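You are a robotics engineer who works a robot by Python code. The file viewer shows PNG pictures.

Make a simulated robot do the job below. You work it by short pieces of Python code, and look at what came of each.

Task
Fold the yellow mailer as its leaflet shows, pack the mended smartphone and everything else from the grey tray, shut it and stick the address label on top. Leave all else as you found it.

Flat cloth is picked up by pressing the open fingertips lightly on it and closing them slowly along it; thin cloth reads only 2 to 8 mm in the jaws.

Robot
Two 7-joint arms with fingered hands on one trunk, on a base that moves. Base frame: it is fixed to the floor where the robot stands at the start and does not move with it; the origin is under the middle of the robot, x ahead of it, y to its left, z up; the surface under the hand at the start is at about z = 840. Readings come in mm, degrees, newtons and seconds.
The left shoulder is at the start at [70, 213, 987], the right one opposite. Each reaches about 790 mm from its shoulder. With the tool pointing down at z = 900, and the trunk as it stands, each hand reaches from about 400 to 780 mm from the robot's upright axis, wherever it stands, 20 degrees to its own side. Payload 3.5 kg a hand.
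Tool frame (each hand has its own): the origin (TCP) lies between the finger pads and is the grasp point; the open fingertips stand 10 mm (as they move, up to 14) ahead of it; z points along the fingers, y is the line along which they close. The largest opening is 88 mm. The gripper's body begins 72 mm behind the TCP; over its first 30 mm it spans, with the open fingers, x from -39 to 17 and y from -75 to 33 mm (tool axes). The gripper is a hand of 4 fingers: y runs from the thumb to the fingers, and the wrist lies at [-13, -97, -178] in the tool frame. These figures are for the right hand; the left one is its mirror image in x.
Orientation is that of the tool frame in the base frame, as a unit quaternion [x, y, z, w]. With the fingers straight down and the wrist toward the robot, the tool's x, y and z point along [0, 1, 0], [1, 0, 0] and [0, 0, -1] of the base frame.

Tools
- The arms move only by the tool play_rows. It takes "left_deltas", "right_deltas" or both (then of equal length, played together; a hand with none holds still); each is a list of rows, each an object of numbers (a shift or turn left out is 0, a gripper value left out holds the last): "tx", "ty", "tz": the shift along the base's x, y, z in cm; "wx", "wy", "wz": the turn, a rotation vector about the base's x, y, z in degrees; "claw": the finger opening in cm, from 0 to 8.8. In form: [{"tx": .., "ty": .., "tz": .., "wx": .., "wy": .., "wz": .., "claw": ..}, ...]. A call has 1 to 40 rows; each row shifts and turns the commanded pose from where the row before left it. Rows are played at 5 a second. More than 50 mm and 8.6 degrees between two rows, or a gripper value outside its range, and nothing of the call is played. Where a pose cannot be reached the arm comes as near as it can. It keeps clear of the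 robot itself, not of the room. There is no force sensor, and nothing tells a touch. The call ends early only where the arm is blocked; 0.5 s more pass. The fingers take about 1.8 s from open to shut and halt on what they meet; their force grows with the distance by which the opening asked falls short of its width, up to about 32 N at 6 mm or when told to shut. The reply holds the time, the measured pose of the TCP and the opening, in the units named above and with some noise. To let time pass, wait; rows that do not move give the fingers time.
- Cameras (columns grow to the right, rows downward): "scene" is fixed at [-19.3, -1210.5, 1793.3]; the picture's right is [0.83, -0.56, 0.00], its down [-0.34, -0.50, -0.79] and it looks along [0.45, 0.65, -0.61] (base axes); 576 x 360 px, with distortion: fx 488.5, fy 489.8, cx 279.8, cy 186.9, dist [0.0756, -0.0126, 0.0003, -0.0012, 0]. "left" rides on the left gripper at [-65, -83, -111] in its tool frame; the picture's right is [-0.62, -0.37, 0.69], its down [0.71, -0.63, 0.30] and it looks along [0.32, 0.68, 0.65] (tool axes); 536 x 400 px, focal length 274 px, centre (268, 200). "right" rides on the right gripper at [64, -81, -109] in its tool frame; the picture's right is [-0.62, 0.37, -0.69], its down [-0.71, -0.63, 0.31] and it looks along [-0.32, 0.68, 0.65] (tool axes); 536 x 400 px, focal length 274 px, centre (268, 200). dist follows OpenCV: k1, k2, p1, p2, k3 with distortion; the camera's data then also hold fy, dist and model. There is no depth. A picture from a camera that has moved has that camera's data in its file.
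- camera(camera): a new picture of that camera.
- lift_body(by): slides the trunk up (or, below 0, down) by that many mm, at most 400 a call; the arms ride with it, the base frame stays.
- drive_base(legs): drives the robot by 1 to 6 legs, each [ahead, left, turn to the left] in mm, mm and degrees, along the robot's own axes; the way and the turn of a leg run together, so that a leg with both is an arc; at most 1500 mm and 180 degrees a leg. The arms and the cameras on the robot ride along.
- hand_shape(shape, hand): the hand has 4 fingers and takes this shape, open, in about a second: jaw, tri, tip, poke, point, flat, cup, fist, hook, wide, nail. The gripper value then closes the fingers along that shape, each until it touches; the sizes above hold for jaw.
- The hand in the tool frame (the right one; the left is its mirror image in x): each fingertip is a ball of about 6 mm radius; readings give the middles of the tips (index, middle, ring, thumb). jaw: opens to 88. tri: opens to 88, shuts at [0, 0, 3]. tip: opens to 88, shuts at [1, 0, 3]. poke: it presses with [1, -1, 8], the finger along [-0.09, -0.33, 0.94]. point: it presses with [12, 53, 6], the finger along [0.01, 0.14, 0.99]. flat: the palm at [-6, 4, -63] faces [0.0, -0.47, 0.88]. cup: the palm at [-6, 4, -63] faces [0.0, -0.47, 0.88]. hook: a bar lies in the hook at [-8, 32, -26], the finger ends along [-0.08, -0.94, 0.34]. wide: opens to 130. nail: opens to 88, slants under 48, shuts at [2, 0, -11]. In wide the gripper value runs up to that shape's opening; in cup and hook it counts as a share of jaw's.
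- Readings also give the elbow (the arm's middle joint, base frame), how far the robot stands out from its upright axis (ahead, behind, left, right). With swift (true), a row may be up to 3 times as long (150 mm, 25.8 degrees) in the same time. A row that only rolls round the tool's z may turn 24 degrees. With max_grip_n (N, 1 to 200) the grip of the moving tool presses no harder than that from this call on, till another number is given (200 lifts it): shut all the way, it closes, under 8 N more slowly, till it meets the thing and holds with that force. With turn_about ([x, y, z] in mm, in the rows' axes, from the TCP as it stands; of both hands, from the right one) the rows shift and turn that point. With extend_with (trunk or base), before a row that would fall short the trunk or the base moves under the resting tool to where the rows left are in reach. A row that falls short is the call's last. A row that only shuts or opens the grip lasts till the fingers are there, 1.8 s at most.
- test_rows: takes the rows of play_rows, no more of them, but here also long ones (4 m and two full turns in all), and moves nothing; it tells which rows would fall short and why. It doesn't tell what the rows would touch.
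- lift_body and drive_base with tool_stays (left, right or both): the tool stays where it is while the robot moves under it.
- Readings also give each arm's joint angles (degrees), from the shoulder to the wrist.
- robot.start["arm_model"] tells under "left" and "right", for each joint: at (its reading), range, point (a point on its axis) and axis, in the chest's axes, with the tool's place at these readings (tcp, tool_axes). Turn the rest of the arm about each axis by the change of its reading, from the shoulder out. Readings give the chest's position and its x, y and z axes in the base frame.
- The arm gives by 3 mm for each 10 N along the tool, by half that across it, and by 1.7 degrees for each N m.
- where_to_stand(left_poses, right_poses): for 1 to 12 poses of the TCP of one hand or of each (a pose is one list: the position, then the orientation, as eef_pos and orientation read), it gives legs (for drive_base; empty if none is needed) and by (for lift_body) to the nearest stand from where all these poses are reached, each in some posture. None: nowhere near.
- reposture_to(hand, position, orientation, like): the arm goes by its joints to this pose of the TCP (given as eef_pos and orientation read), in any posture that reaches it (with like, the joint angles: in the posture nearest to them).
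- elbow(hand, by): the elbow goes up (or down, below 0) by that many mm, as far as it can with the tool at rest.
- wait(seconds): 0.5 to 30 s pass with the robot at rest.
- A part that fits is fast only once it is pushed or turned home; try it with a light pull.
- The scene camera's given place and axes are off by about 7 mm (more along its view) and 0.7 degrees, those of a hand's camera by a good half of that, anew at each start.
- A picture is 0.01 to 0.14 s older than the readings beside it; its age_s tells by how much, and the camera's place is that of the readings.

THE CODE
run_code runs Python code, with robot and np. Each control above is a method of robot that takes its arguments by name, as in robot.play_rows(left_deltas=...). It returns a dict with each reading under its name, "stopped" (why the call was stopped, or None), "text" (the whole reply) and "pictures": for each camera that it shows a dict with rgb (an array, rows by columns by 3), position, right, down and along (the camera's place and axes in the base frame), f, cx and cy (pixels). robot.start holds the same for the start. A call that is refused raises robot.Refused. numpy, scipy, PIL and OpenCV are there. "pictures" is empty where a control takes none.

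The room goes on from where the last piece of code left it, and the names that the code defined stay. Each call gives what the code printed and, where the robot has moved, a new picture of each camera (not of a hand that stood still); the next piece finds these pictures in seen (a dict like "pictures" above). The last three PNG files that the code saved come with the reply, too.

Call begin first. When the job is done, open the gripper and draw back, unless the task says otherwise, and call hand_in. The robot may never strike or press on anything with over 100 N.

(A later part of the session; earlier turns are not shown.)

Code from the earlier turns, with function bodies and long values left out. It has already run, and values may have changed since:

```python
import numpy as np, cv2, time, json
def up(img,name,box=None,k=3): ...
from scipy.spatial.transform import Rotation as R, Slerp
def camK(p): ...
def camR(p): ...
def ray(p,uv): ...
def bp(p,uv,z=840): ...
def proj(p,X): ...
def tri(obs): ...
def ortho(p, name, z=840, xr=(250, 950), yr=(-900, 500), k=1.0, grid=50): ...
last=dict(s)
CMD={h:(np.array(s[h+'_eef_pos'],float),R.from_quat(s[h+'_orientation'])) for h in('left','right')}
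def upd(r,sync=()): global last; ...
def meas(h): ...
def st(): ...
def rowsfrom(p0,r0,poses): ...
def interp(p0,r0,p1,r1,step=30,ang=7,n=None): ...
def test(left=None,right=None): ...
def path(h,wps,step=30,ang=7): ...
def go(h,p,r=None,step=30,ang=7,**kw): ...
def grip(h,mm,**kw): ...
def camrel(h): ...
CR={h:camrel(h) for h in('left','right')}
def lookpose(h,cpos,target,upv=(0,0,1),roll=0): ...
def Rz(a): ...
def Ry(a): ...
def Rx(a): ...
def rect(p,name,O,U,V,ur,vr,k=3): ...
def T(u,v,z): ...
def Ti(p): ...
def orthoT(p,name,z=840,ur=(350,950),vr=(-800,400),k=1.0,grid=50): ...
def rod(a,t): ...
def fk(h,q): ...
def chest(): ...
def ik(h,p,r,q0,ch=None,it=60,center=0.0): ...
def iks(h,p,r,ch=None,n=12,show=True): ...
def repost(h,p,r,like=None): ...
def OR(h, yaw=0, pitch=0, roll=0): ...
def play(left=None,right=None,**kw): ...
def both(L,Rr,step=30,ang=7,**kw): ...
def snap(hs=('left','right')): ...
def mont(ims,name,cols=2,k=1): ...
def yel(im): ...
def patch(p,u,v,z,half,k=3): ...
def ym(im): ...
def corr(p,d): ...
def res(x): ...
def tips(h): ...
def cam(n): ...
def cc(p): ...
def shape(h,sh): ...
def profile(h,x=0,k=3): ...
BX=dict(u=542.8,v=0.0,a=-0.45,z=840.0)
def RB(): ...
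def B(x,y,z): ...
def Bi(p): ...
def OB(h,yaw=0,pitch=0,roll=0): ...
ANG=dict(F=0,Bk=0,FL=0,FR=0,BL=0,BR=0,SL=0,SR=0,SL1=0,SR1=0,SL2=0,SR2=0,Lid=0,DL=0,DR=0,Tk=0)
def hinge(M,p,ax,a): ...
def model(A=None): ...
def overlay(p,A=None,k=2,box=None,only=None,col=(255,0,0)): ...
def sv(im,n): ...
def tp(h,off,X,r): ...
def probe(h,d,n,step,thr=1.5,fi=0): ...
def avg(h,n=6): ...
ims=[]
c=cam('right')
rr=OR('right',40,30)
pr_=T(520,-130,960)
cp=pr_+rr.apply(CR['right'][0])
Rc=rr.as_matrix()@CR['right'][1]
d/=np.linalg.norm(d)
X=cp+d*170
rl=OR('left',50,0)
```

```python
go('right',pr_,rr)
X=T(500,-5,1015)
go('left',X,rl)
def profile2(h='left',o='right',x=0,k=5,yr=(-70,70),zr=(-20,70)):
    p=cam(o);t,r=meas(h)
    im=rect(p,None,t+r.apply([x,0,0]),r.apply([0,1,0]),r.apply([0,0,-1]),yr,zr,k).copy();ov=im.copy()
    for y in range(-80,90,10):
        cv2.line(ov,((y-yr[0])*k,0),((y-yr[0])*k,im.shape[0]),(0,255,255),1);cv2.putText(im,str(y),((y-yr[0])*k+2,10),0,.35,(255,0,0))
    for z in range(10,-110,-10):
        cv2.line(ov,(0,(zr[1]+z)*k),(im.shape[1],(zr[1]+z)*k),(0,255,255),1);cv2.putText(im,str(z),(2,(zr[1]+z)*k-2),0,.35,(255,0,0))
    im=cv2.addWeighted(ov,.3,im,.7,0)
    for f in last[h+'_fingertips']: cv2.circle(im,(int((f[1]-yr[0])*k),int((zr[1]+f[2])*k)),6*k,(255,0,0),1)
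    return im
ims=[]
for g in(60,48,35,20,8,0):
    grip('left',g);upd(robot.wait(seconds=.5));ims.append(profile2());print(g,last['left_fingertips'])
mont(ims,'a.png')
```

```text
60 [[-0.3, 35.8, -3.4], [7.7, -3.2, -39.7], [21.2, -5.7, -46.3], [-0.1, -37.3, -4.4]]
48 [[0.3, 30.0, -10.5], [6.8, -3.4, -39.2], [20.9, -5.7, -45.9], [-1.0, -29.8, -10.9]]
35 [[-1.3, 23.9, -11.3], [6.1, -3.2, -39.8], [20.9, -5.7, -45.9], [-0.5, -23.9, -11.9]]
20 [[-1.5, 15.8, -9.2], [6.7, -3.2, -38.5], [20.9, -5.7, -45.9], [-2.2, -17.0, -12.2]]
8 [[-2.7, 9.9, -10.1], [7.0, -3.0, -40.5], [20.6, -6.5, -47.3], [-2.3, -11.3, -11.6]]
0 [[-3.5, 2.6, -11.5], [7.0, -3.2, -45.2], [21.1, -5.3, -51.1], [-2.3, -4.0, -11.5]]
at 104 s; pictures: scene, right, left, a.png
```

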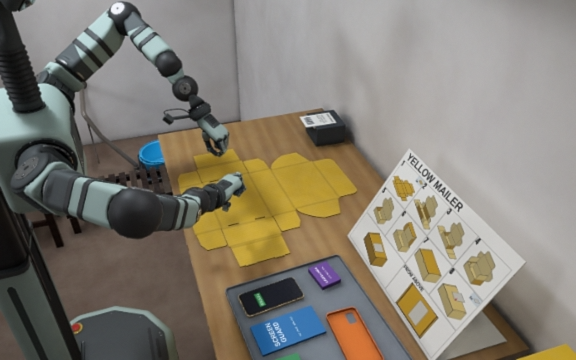

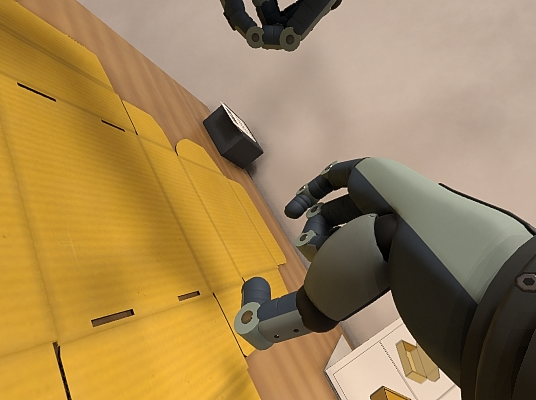

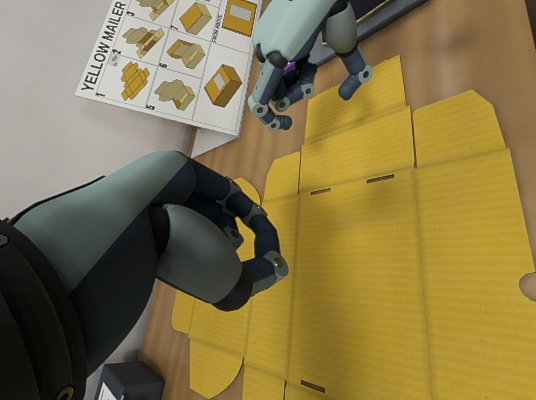

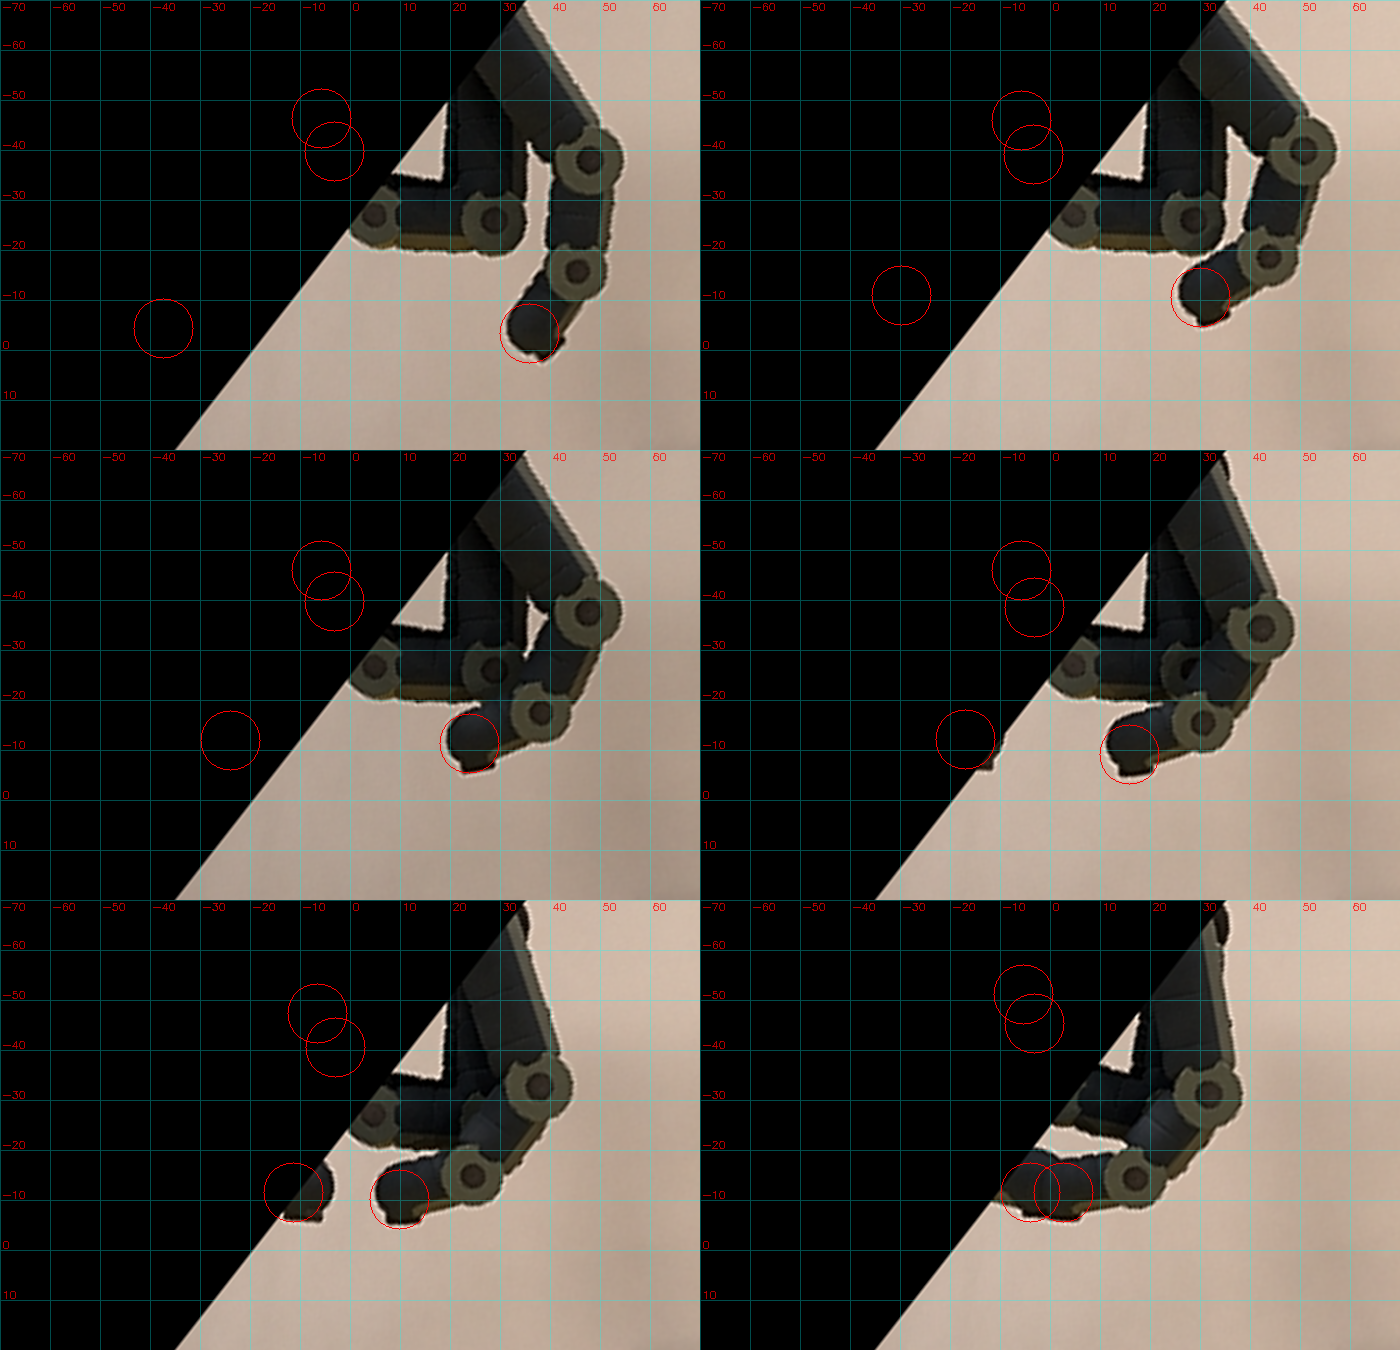

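```python
both([(T(520,170,1020),OR('left',50,0))],[(T(520,-170,1020),OR('right',50,0))])
r=robot.drive_base(legs=[[-90,0,0]]); upd(r,('left','right'))
shape('left','poke');shape('right','poke')
both([(T(500,170,1000),OR('left',60,-5))],[(T(500,-170,1000),OR('right',60,-5))])
from scipy.optimize import minimize
def masks(p):
    im=cv2.GaussianBlur(p['rgb'],(0,0),0.6).astype(np.float32);y=yel(im)
    thr={'left':0.40,'right':0.40,'scene':0.33}[p['cam']]
    Y=np.clip((y-thr)/0.1+.5,0,1)
    V=((im[...,0]-im[...,2])>0.2*im[...,0]+4)
    V=cv2.erode(V.astype(np.uint8),np.ones((2,2),np.uint8))
    return Y,V
def rend(p,A=None,k=2):
    H,W=p['rgb'].shape[:2];m=np.zeros((H*k,W*k),np.uint8);O=T(BX['u'],BX['v'],BX['z']);Rm=RB().as_matrix()
    for n,(M,pts) in model(A).items():
        Wd=pts@Rm.T+O;d=(Wd-p['position'])@p['along'];out=[]
        for i in range(len(Wd)):
            j=(i+1)%len(Wd)
            if d[i]>20: out.append(Wd[i])
            if (d[i]>20)!=(d[j]>20): out.append(Wd[i]+(Wd[j]-Wd[i])*(20-d[i])/(d[j]-d[i]))
        if len(out)<3: continue
        if p['cam']=='scene': uv=proj(p,out)
        else:
            c=(np.array(out)-p['position'])@camR(p).T;uv=c[:,:2]/c[:,2:]*p['f']+[p['cx'],p['cy']]
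        cv2.fillPoly(m,[np.round(((uv+.5)*k-.5)*16).astype(np.int32)],255,shift=4)
    return cv2.resize(m,(W,H),interpolation=cv2.INTER_AREA)/255.
def fit(ps,keys,steps=(8,4,2,1,.5,.25)):
    ms=[masks(p) for p in ps]
    def get(k): return BX[k] if k in BX else ANG[k]
    def put(k,v): (BX if k in BX else ANG)[k]=float(v)
    def cost(): return sum((np.abs(rend(p)-Y)*V).sum()*(3 if p['cam']=='scene' else 1) for p,(Y,V) in zip(ps,ms))
    c=cost();c0=c
    for sp in steps:
        for it in range(8):
            imp=False
            for k in keys:
                d=sp*(0.3 if k=='a' else 1 if k in BX else 2)
                for sg in(1,-1):
                    while True:
                        v=get(k);put(k,v+sg*d);c2=cost()
                        if c2<c-1e-6: c=c2;imp=True
                        else: put(k,v);break
            if not imp:break
    print('fit',round(c0),'->',round(c),{k:round(get(k),1) for k in keys})
def look(fitkeys=None,cams_=('left','right','scene'),show=True):
    global PS
    PS={n:cam(n) for n in cams_}
    if fitkeys: fit(list(PS.values()),fitkeys)
    if show: showall()
def showall(name='a.png'):
    mont([overlay(PS[n],k=2) for n in('left','right') if n in PS]+([overlay(PS['scene'],k=4,box=(150,80,400,280))] if 'scene' in PS else []),name)
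t0=time.time();look(['u','v','a']);print(time.time()-t0); st()
mont([(masks(p)[0]*127+masks(p)[1]*128).astype(np.uint8)[...,None].repeat(3,2) for p in PS.values()],'b.png',cols=3)
```

```text
left poke [[-2.3, 2.0, 3.1], [8.0, -3.0, -38.4], [21.3, -6.4, -41.1], [-9.4, 0.6, -31.9]] 0.0
right poke [[1.2, 6.4, 3.8], [-7.6, -3.1, -34.3], [-20.3, -6.7, -41.6], [9.7, 0.5, -31.4]] 0.1
fit 51617 -> 38417 {'u': 553.0, 'v': -1.0, 'a': 1.3}
5.201318979263306
left [527.   34.  997.6] err [ 0.  -0.8 -2.4] 0.2 gap 0.0 poke q [123.0, 36.6, 48.3, 86.9, 34.4, -30.4, -87.0] elb [317.1, 293.7, 1285.1]
right [ 440.5 -292.7  998.9] err [ 1.5  0.9 -1.1] 0.2 gap 0.1 poke q [130.5, 28.7, 31.0, 89.2, 15.0, -32.4, -74.6] elb [134.1, -396.9, 1318.5]
t 112.9 base [-59.0, 7.5, -14.7] chest [-56.5, 8.6, 1168.0]
at 113 s; pictures: scene, right, left, b.png
```

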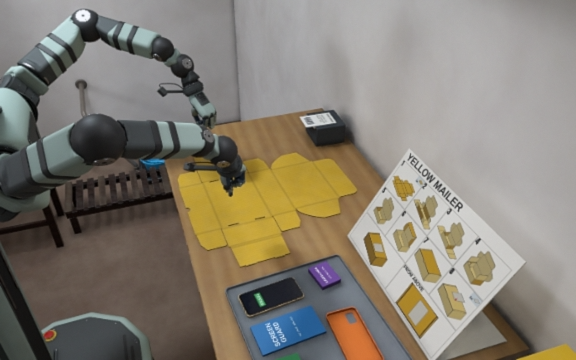

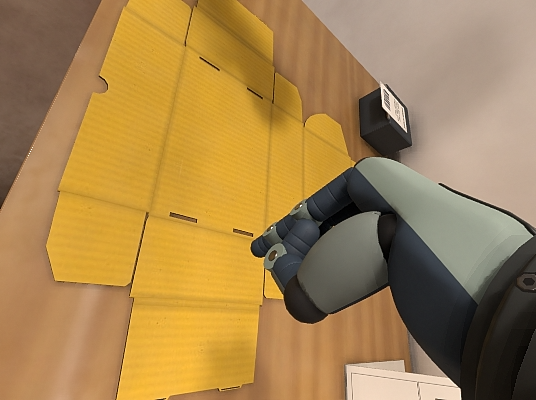

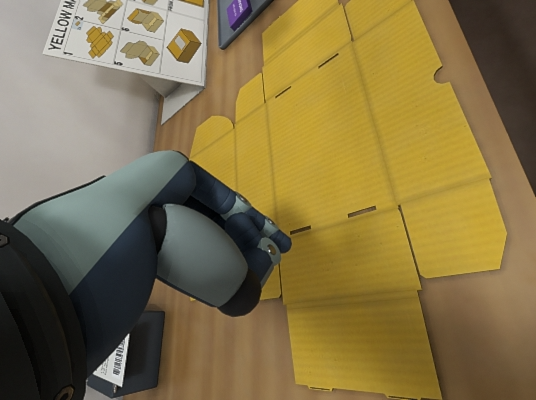

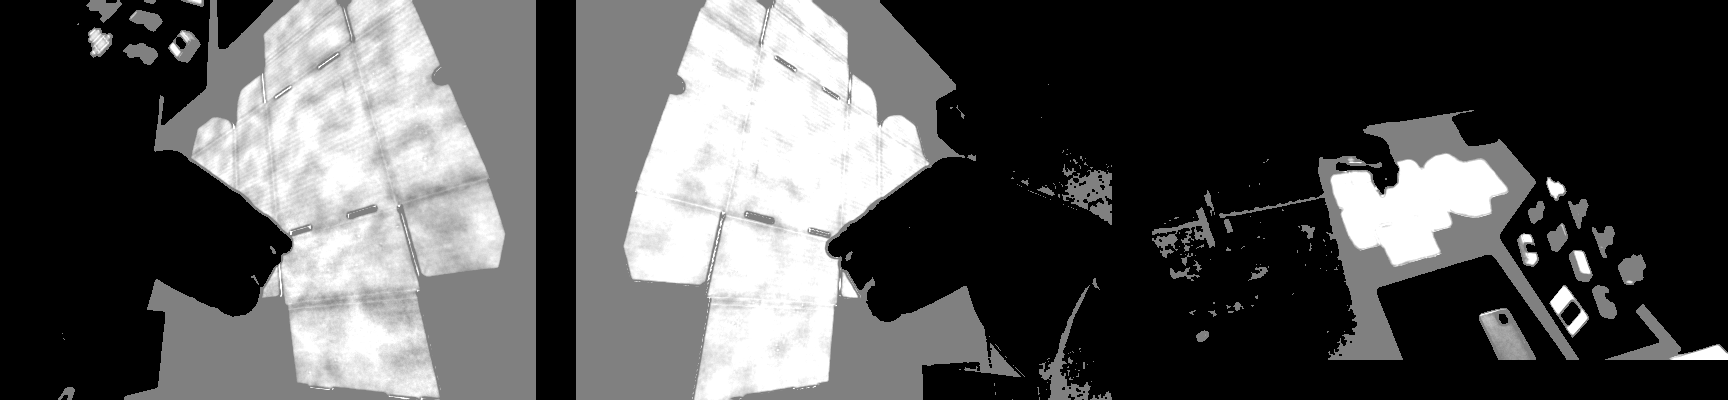

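```python
def masks(p):
    im=cv2.GaussianBlur(p['rgb'],(0,0),0.6).astype(np.float32);y=yel(im)
    thr={'left':0.31,'right':0.33,'scene':0.32}[p['cam']]
    Y=np.clip((y-thr)/0.06+.5,0,1)
    V=((im[...,0]-im[...,2])>0.2*im[...,0]+4)
    V=cv2.erode(V.astype(np.uint8),np.ones((2,2),np.uint8))
    return Y,V
def showall(name='a.png'):
    mont([overlay(PS[n],k=2)[::1] for n in('left','right') if n in PS][:0]+[cv2.resize(overlay(PS[n],k=2),None,fx=.8,fy=.8,interpolation=cv2.INTER_AREA) for n in('left','right') if n in PS]+([overlay(PS['scene'],k=3,box=(140,70,420,280))] if 'scene' in PS else []),name)
look(['u','v','a'],show=False)
def tipoff(h,i=0): return np.array(last[h+'_fingertips'][i],float)
def tpath(h,off,wps,step=30,ang=7):
    return path(h,[tp(h,off,X,r) for X,r in wps],step,ang)
oL,oR=tipoff('left'),tipoff('right');rl,rr=OB('left',60,10),OB('right',60,10)
play(left=tpath('left',oL,[(B(20,90,40),rl),(B(20,90,14),rl)]),right=tpath('right',oR,[(B(20,-90,40),rr),(B(20,-90,14),rr)]))
play(left=tpath('left',oL,[(B(20,90,6.5),rl)],step=4),right=tpath('right',oR,[(B(20,-90,6.5),rr)],step=4)); st()
BX.update(u=490,v=0,a=0);rl,rr=OB('left',60,10),OB('right',60,10)
play(left=tpath('left',oL,[(B(20,90,6.5),rl)],step=8),right=tpath('right',oR,[(B(20,-90,6.5),rr)],step=8)); st()
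look(['u','v','a'])
```

```text
fit 15183 -> 14062 {'u': 551.5, 'v': 0.0, 'a': 1.3}
left [577.6 -60.8 852. ] err [ 1.5 -0.8  3.5] 0.5 gap 0.0 poke q [89.3, 26.3, 57.2, 63.0, 10.3, -22.2, -91.9] elb [355.6, 230.5, 1156.4]
right [ 534.6 -236.8  850.5] err [ 1.5 -1.3  1.9] 0.4 gap 0.1 poke q [93.0, 20.1, 42.9, 59.5, -3.0, -26.1, -80.9] elb [208.0, -368.4, 1164.9]
t 115.6 base [-58.9, 7.5, -14.7] chest [-57.6, 7.9, 1175.9]
left [522.2 -46.5 851.5] err [ 3.7 -1.5  3. ] 0.6 gap 0.0 poke q [93.2, 34.9, 54.9, 82.8, 9.3, -12.4, -92.7] elb [347.9, 274.7, 1171.6]
right [ 472.8 -218.5  851.4] err [1.2 1.1 2.8] 0.7 gap 0.1 poke q [100.0, 28.1, 39.6, 83.6, -3.5, -11.2, -82.4] elb [184.7, -405.2, 1196.4]
t 117.6 base [-58.9, 7.5, -14.7] chest [-57.4, 8.0, 1175.7]
fit 52441 -> 52300 {'u': 490.0, 'v': -3.0, 'a': 0.0}
at 118 s; pictures: scene, right, left, a.png
```

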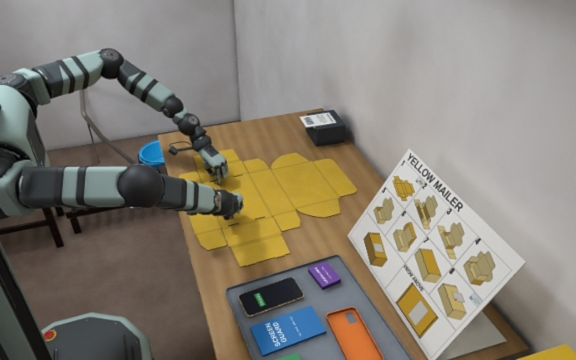

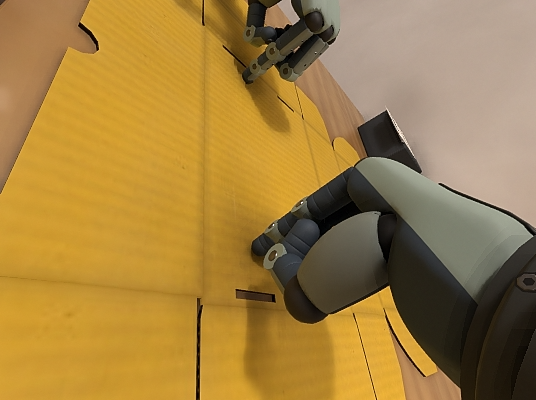

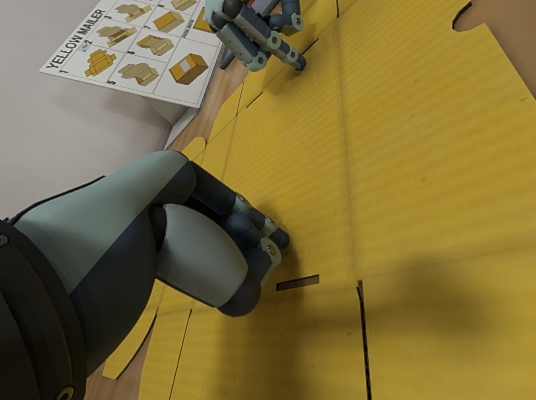

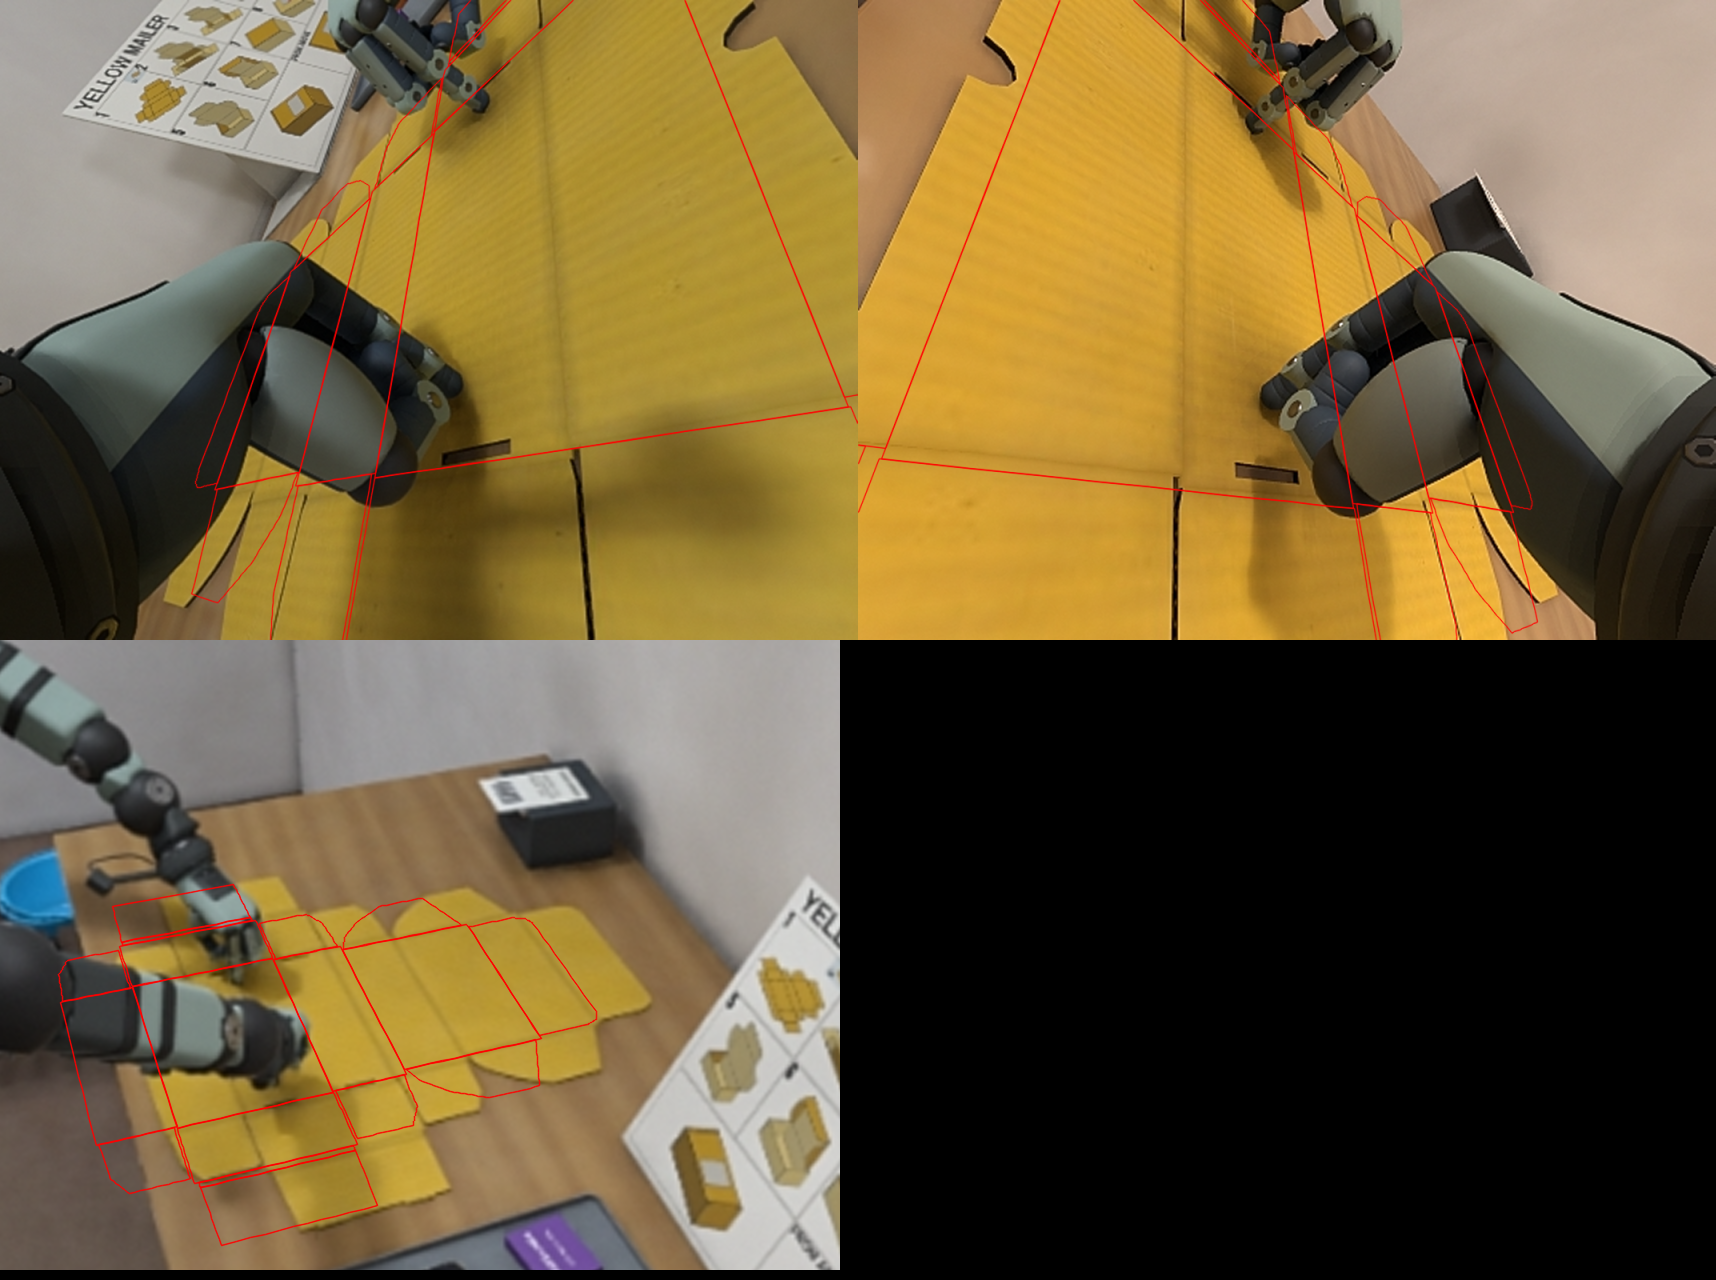

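```python
BX.update(u=551.5,v=0,a=1.3)
both([(CMD['left'][0]+[0,0,40],None)],[(CMD['right'][0]+[0,0,40],None)])
rl,rr=OB('left',45,20),OB('right',45,20)
play(left=tpath('left',oL,[(B(92,235,50),rl),(B(92,235,20),rl)]),right=tpath('right',oR,[(B(92,-235,50),rr),(B(92,-235,20),rr)]))
look(['u','v','a']); st()
for h in('left','right'): print(Bi(tips(h)[0]),last[h+'_fingertips'])
```

```text
fit 12701 -> 12632 {'u': 552.0, 'v': -0.5, 'a': 1.3}
left [680.6  63.7 860.5] err [ 0.6 -1.1 -1.6] 0.1 gap 0.0 poke q [80.2, 31.8, 63.6, 37.7, 0.4, -36.1, -89.9] elb [345.7, 260.3, 1111.4]
right [ 567.5 -392.8  861.1] err [-0.7  1.4 -1.2] 0.2 gap 0.1 poke q [79.2, 25.0, 51.8, 27.2, -13.7, -41.0, -75.5] elb [187.7, -383.4, 1101.5]
t 120.6 base [-58.9, 7.5, -14.7] chest [-55.9, 7.0, 1171.4]
[ 90.17895779 235.84478802  17.17370395] [[-3.1, -3.7, 2.2], [7.3, -3.3, -39.0], [21.6, -6.2, -46.4], [-5.1, -2.6, -34.0]]
[  90.45503034 -233.46194787   18.72832964] [[2.0, -1.7, 1.9], [-8.0, -2.7, -39.2], [-20.6, -5.6, -45.2], [5.3, -3.0, -35.6]]
at 121 s; pictures: scene, right, left, a.png
```

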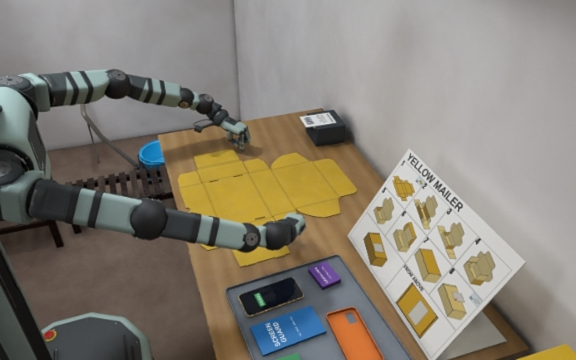

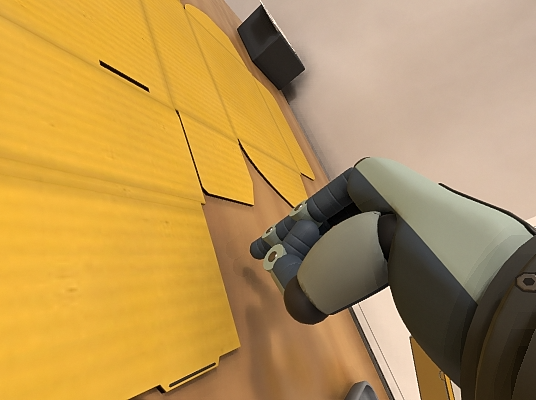

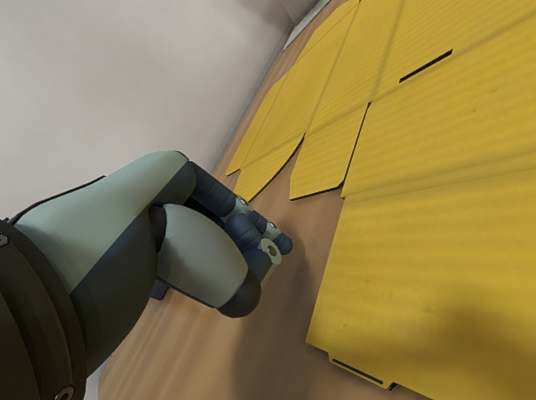

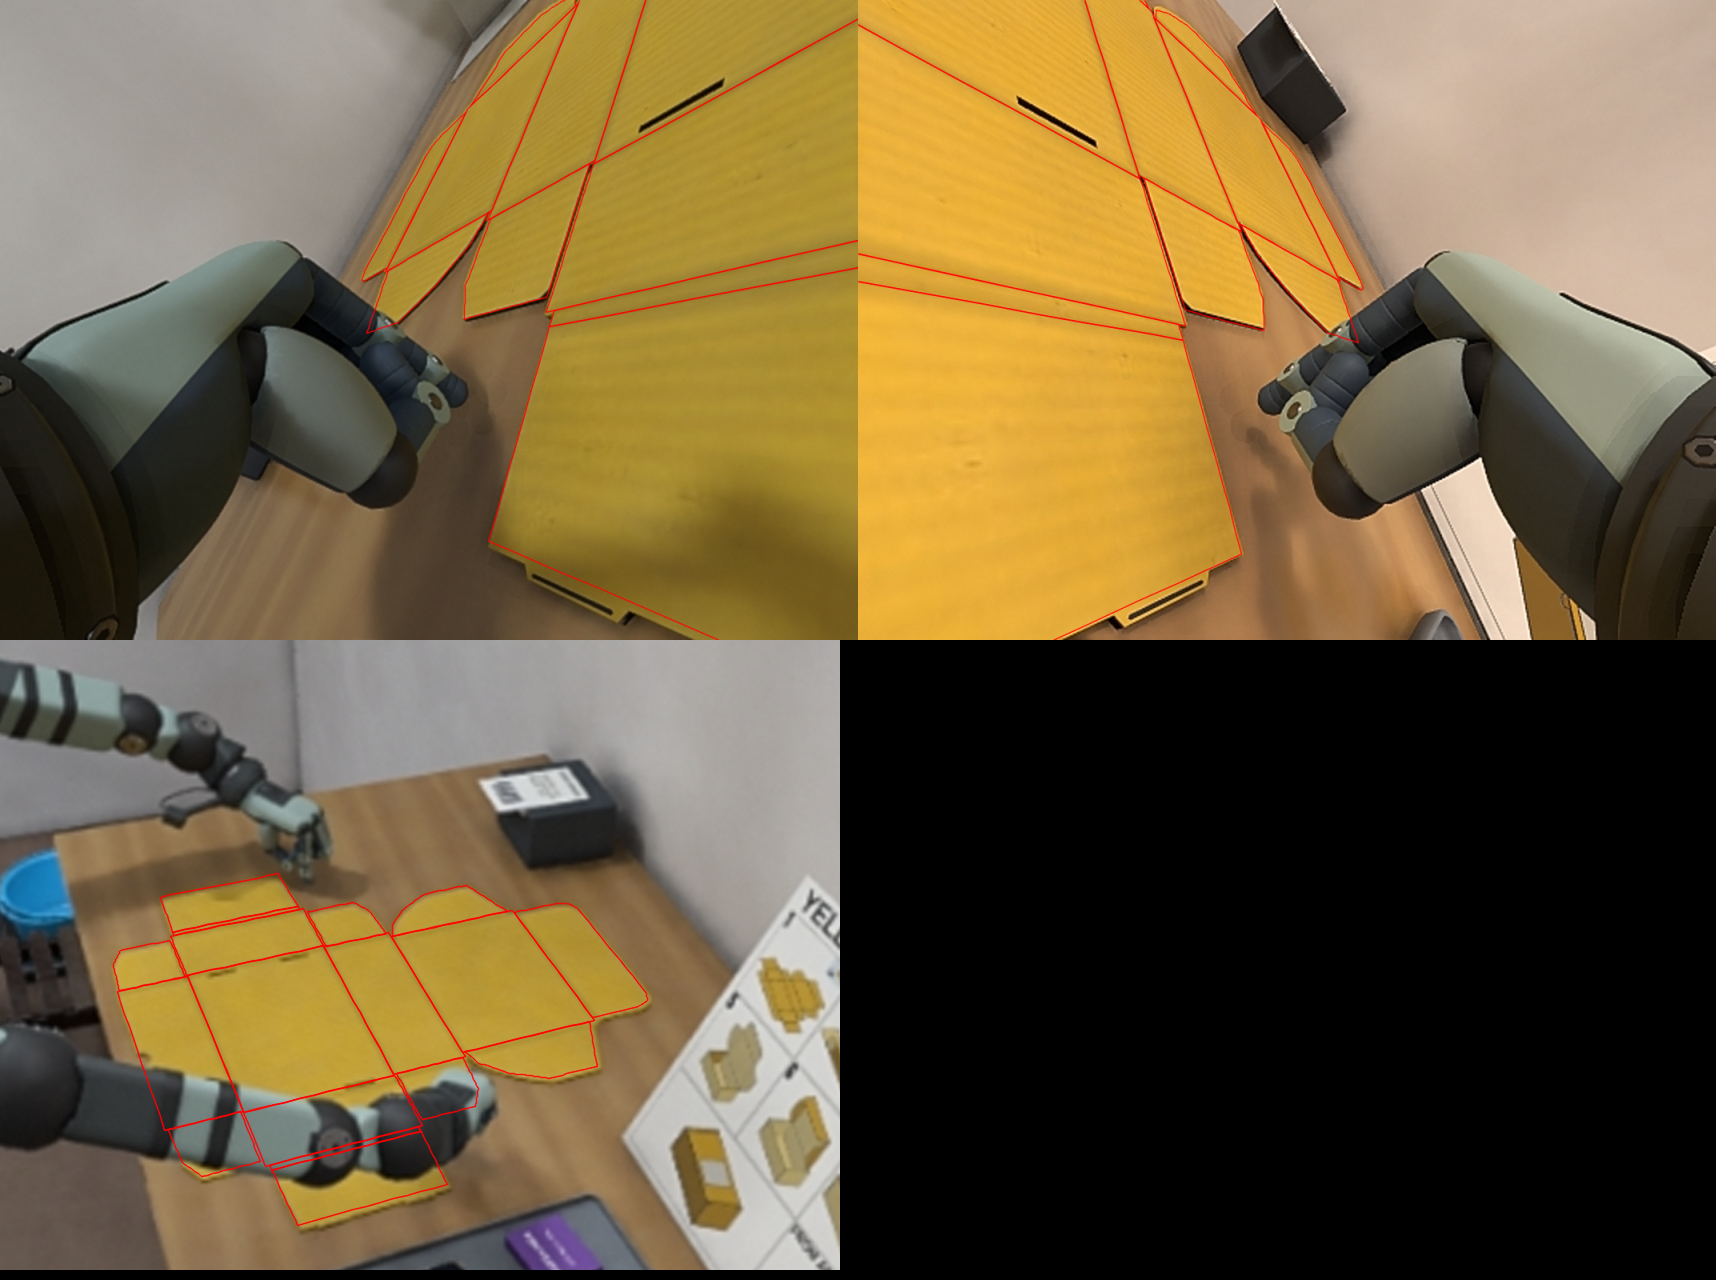

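```python
oL,oR=tipoff('left'),tipoff('right')
play(left=tpath('left',oL,[(B(88,235,6.5),rl)],step=5),right=tpath('right',oR,[(B(88,-235,6.5),rr)],step=5))
for h in('left','right'): print(Bi(tips(h)[0]),meas(h)[0]-CMD[h][0])
BX.update(u=490,v=0,a=0);rl,rr=OB('left',45,20),OB('right',45,20)
play(left=tpath('left',oL,[(B(77.5,235,6.5),rl)],step=6),right=tpath('right',oR,[(B(77.5,-235,6.5),rr)],step=6))
for h in('left','right'): print(Bi(tips(h)[0]),meas(h)[0]-CMD[h][0])
look(['u','v','a'])
```

```text
[ 90.49092611 236.21757784   5.08172956] [ 2.72085673  0.59618356 -1.4327983 ]
[  89.64442861 -235.20347732    4.92832964] [ 1.55023829 -0.57652314 -1.56685022]
[ 82.09201584 234.28314321   5.28311436] [ 1.66773004 -0.20334555 -2.4327983 ]
[  80.16437179 -232.20132248    4.72924177] [ 1.03888957  0.23060849 -2.06685022]
fit 15393 -> 12014 {'u': 495.5, 'v': 1.5, 'a': -0.1}
at 126 s; pictures: scene, right, left, a.png
```

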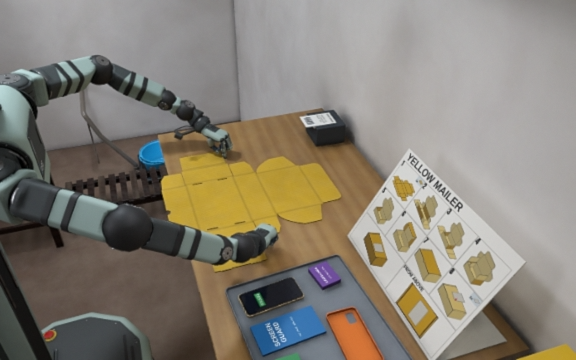

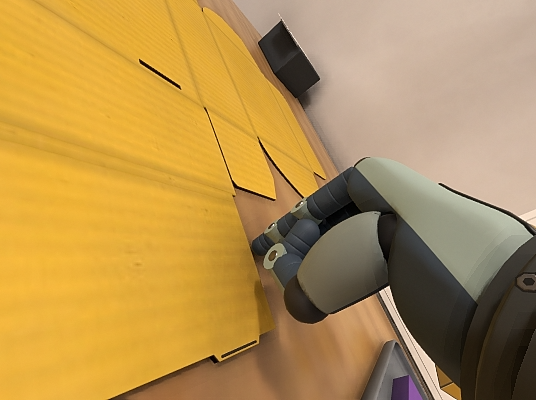

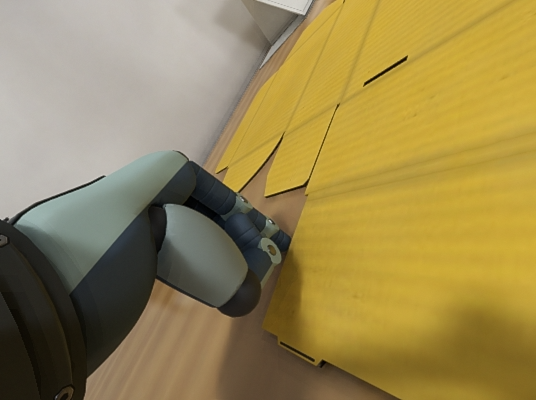

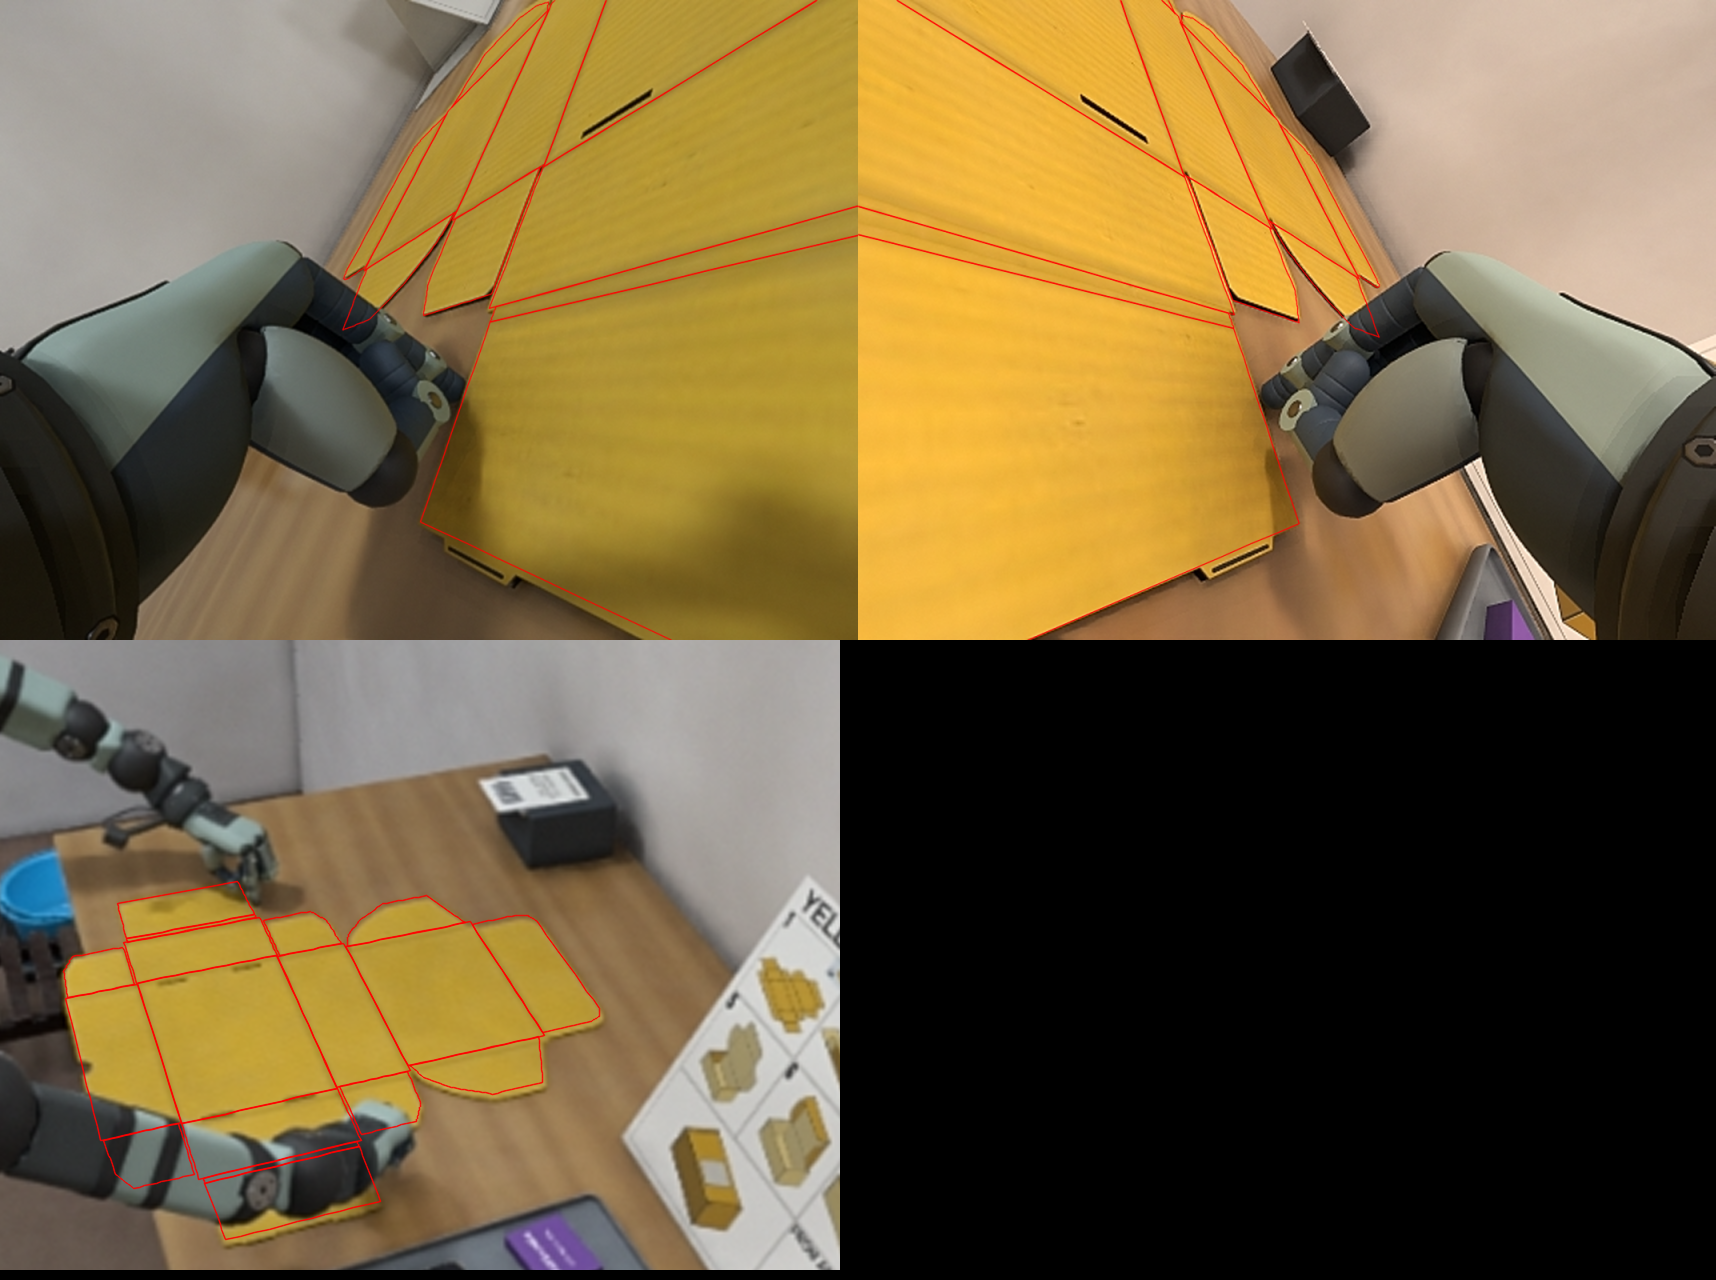

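```python
def resync(*hs,n=3):
    acc={h:[] for h in hs};ra={h:[] for h in hs}
    for i in range(n):
        upd(robot.wait(seconds=0.5))
        for h in hs: acc[h].append(meas(h)[0]);ra[h].append(meas(h)[1].as_quat())
    for h in hs:
        p=np.mean(acc[h],0);r=R.from_quat(ra[h]).mean();print('resync',h,np.round(p-CMD[h][0],1),round(np.degrees((r*CMD[h][1].inv()).magnitude()),2));CMD[h]=(p,r)
def rel(h,d,r=None): return (CMD[h][0]+RB().apply(d),r)
both([rel('left',[8,0,3]),rel('left',[8,0,80])],[rel('right',[8,0,3]),rel('right',[8,0,80])])
shape('left','jaw');shape('right','flat');resync('left','right')
print(last['left_fingertips'],last['right_fingertips'])
rl=OB('left',80,0)
play(left=path('left',[(B(30,10,80),rl),(B(30,10,18),rl)]))
probe('left',(0,0,-1),8,1.5,3.0,fi=1)
FL=np.array([-8.6,84.7,-11.3])
for yaw in(20,35):
    for pit in(5,20):
        print(yaw,pit);iks('right',*tp('right',FL,B(-138,-35,-8),OB('right',yaw,pit)))
```

```text
left jaw [[-3.5, 48.2, 2.9], [9.1, 44.0, 4.2], [22.6, 41.3, 2.3], [0.3, -48.3, 1.9]] 78.9
right flat [[8.7, 79.1, -18.5], [-8.9, 84.5, -10.8], [-27.2, 76.9, -14.3], [37.1, 46.7, -37.7]] 0.1
resync left [ 1.7  0.8 -2.3] 0.16
resync right [ 0.8  0.9 -0.9] 0.47
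[[-5.4, 48.8, 1.5], [8.8, 50.5, 3.8], [22.9, 49.8, -0.4], [-0.1, -50.1, 1.6]] [[9.2, 78.1, -17.3], [-8.3, 89.1, -17.1], [-26.6, 81.9, -20.2], [34.2, 48.3, -38.4]]
0 err -0.2 tip [ 47.5 -38.9  12.7] [8.8, 50.5, 3.8]
1 err 0.6 tip [ 48.7 -39.7  12. ] [8.8, 50.5, 3.8]
2 err -0.9 tip [ 48.2 -40.2   9. ] [8.8, 50.5, 3.8]
3 err 1.1 tip [ 48.7 -38.9   9.5] [8.8, 50.5, 3.8]
4 err 1.6 tip [ 49.1 -38.6   8.9] [9.4, 50.3, 3.6]
5 err 3.1 tip [ 49.  -38.6   8.9] [9.4, 50.3, 3.6]
20 5
right [101.  -8.  41. 135.  69.  62.  37.] margin 9 elbow T [ 301. -158. 1201.] wrist [210. -91. 941.]
right [  49.   41.   75.  136.  -28.   81. -122.] margin 8 elbow T [ 190. -391. 1004.] wrist [210. -91. 941.]
right [  34.   42.  100.  136.   10.   80. -102.] margin 8 elbow T [ 149. -397.  975.] wrist [210. -91. 941.]
20 20
right [ 86.   8.  36. 131.  33.  92. -13.] margin 13 elbow T [ 305. -241. 1127.] wrist [188. -98. 896.]
right [ 93.  -1.  24. 131.   7.  92. -23.] margin 13 elbow T [ 308. -200. 1156.] wrist [188. -98. 896.]
35 5
right [ 86.  41.  49. 136.  10.  58. -74.] margin 8 elbow T [ 249. -396. 1134.] wrist [ 229. -127.  941.]
right [103.  22.  25. 136.  -9.  58. -63.] margin 8 elbow T [ 291. -317. 1206.] wrist [ 229. -127.  941.]
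35 20
right [  62.   43.   43.  130.  -56.   46. -136.] margin 14 elbow T [ 206. -407. 1045.] wrist [ 211. -140.  896.]
right [ 93. -22.  14. 129.  63.  94.  46.] margin 1 elbow T [ 286. -105. 1157.] wrist [ 210. -140.  896.]
right [ 169.  140.  -41.  131.   -4.   41. -156.] margin 1 elbow T [ -13. -396.  933.] wrist [ 211. -140.  896.]
at 137 s; pictures: scene, right, left
```

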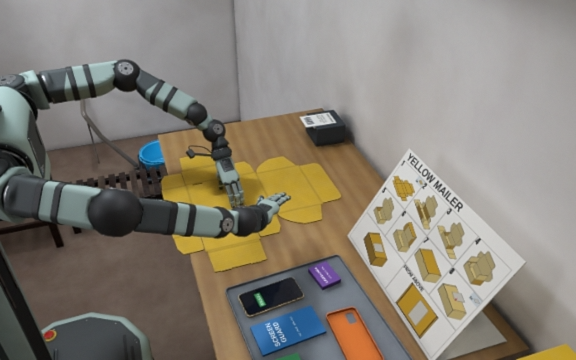

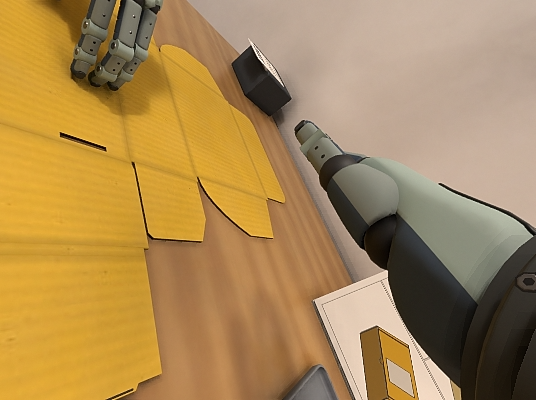

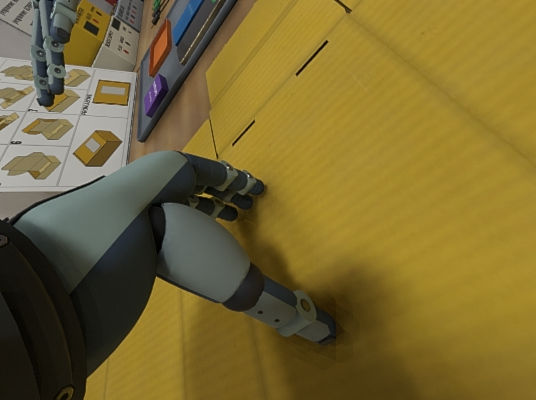

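```python
FL=np.array([-8.3,89.1,-17.1])
rr=OB('right',42,12)
iks('right',*tp('right',FL,B(-142,-40,-12),rr))
w=[(B(-60,-200,100),rr),(B(-185,-80,70),rr),(B(-185,-80,-14),rr),(B(-145,-45,-14),rr)]
pp=tpath('right',FL,w);print(test(right=pp))
play(right=pp); st(); print(np.round([Bi(t) for t in tips('right')],1))
look()
```

```text
right [  90.   34.   20.  132.  -42.   46. -108.] margin 12 elbow T [ 264. -376. 1141.] wrist [ 227. -157.  910.]
right [  78.   48.   40.  132.  -26.   44. -114.] margin 12 elbow T [ 213. -428. 1103.] wrist [ 227. -157.  910.]
right hand would fall short: row 12, 13, 14 (row 12: joint 4 at its end (1 is at the shoulder); short by 15.0 mm and 0.0 degrees; another posture of the arm reaches the last pose; with extend_with the robot looks for a place from which the rows are in reach)
right fingertips at the last pose, as now bent (base frame): [[310.0, -124.0, 824.0], [328.0, -135.0, 827.0], [329.0, -154.0, 828.0], [268.0, -116.0, 839.0]]
NOTE ['right hand out of reach, approached as far as the arm can: row 12 (row 12: joint 4 at its end (1 is at the shoulder); short by 15.0 mm and 0.0 degrees)']
STOPPED None ['right'] {'right': array([ -9.7, -86.4,  97.1])}
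left [ 511.3 -125.8  851.8] err [ 0.7 -0.8  2.8] 0.8 gap 85.6 jaw q [95.4, 11.5, 50.6, 60.4, 16.7, -33.6, -96.5] elb [356.4, 157.0, 1176.4]
right [ 239.2 -249.1  887.8] err [0. 0. 0.] 0.0 gap 0.1 flat q [124.4, 77.1, 20.9, 144.1, 7.0, 26.1, -99.0] elb [-42.4, -511.4, 1187.0]
t 142.8 base [-58.9, 7.5, -14.7] chest [-57.4, 7.9, 1168.2]
[[-151.2 -125.7   81.3]
 [-131.5 -131.6   83.4]
 [-125.2 -150.4   84.9]
 [-192.9 -129.3   95.6]]
at 143 s; pictures: scene, right, left, a.png
```

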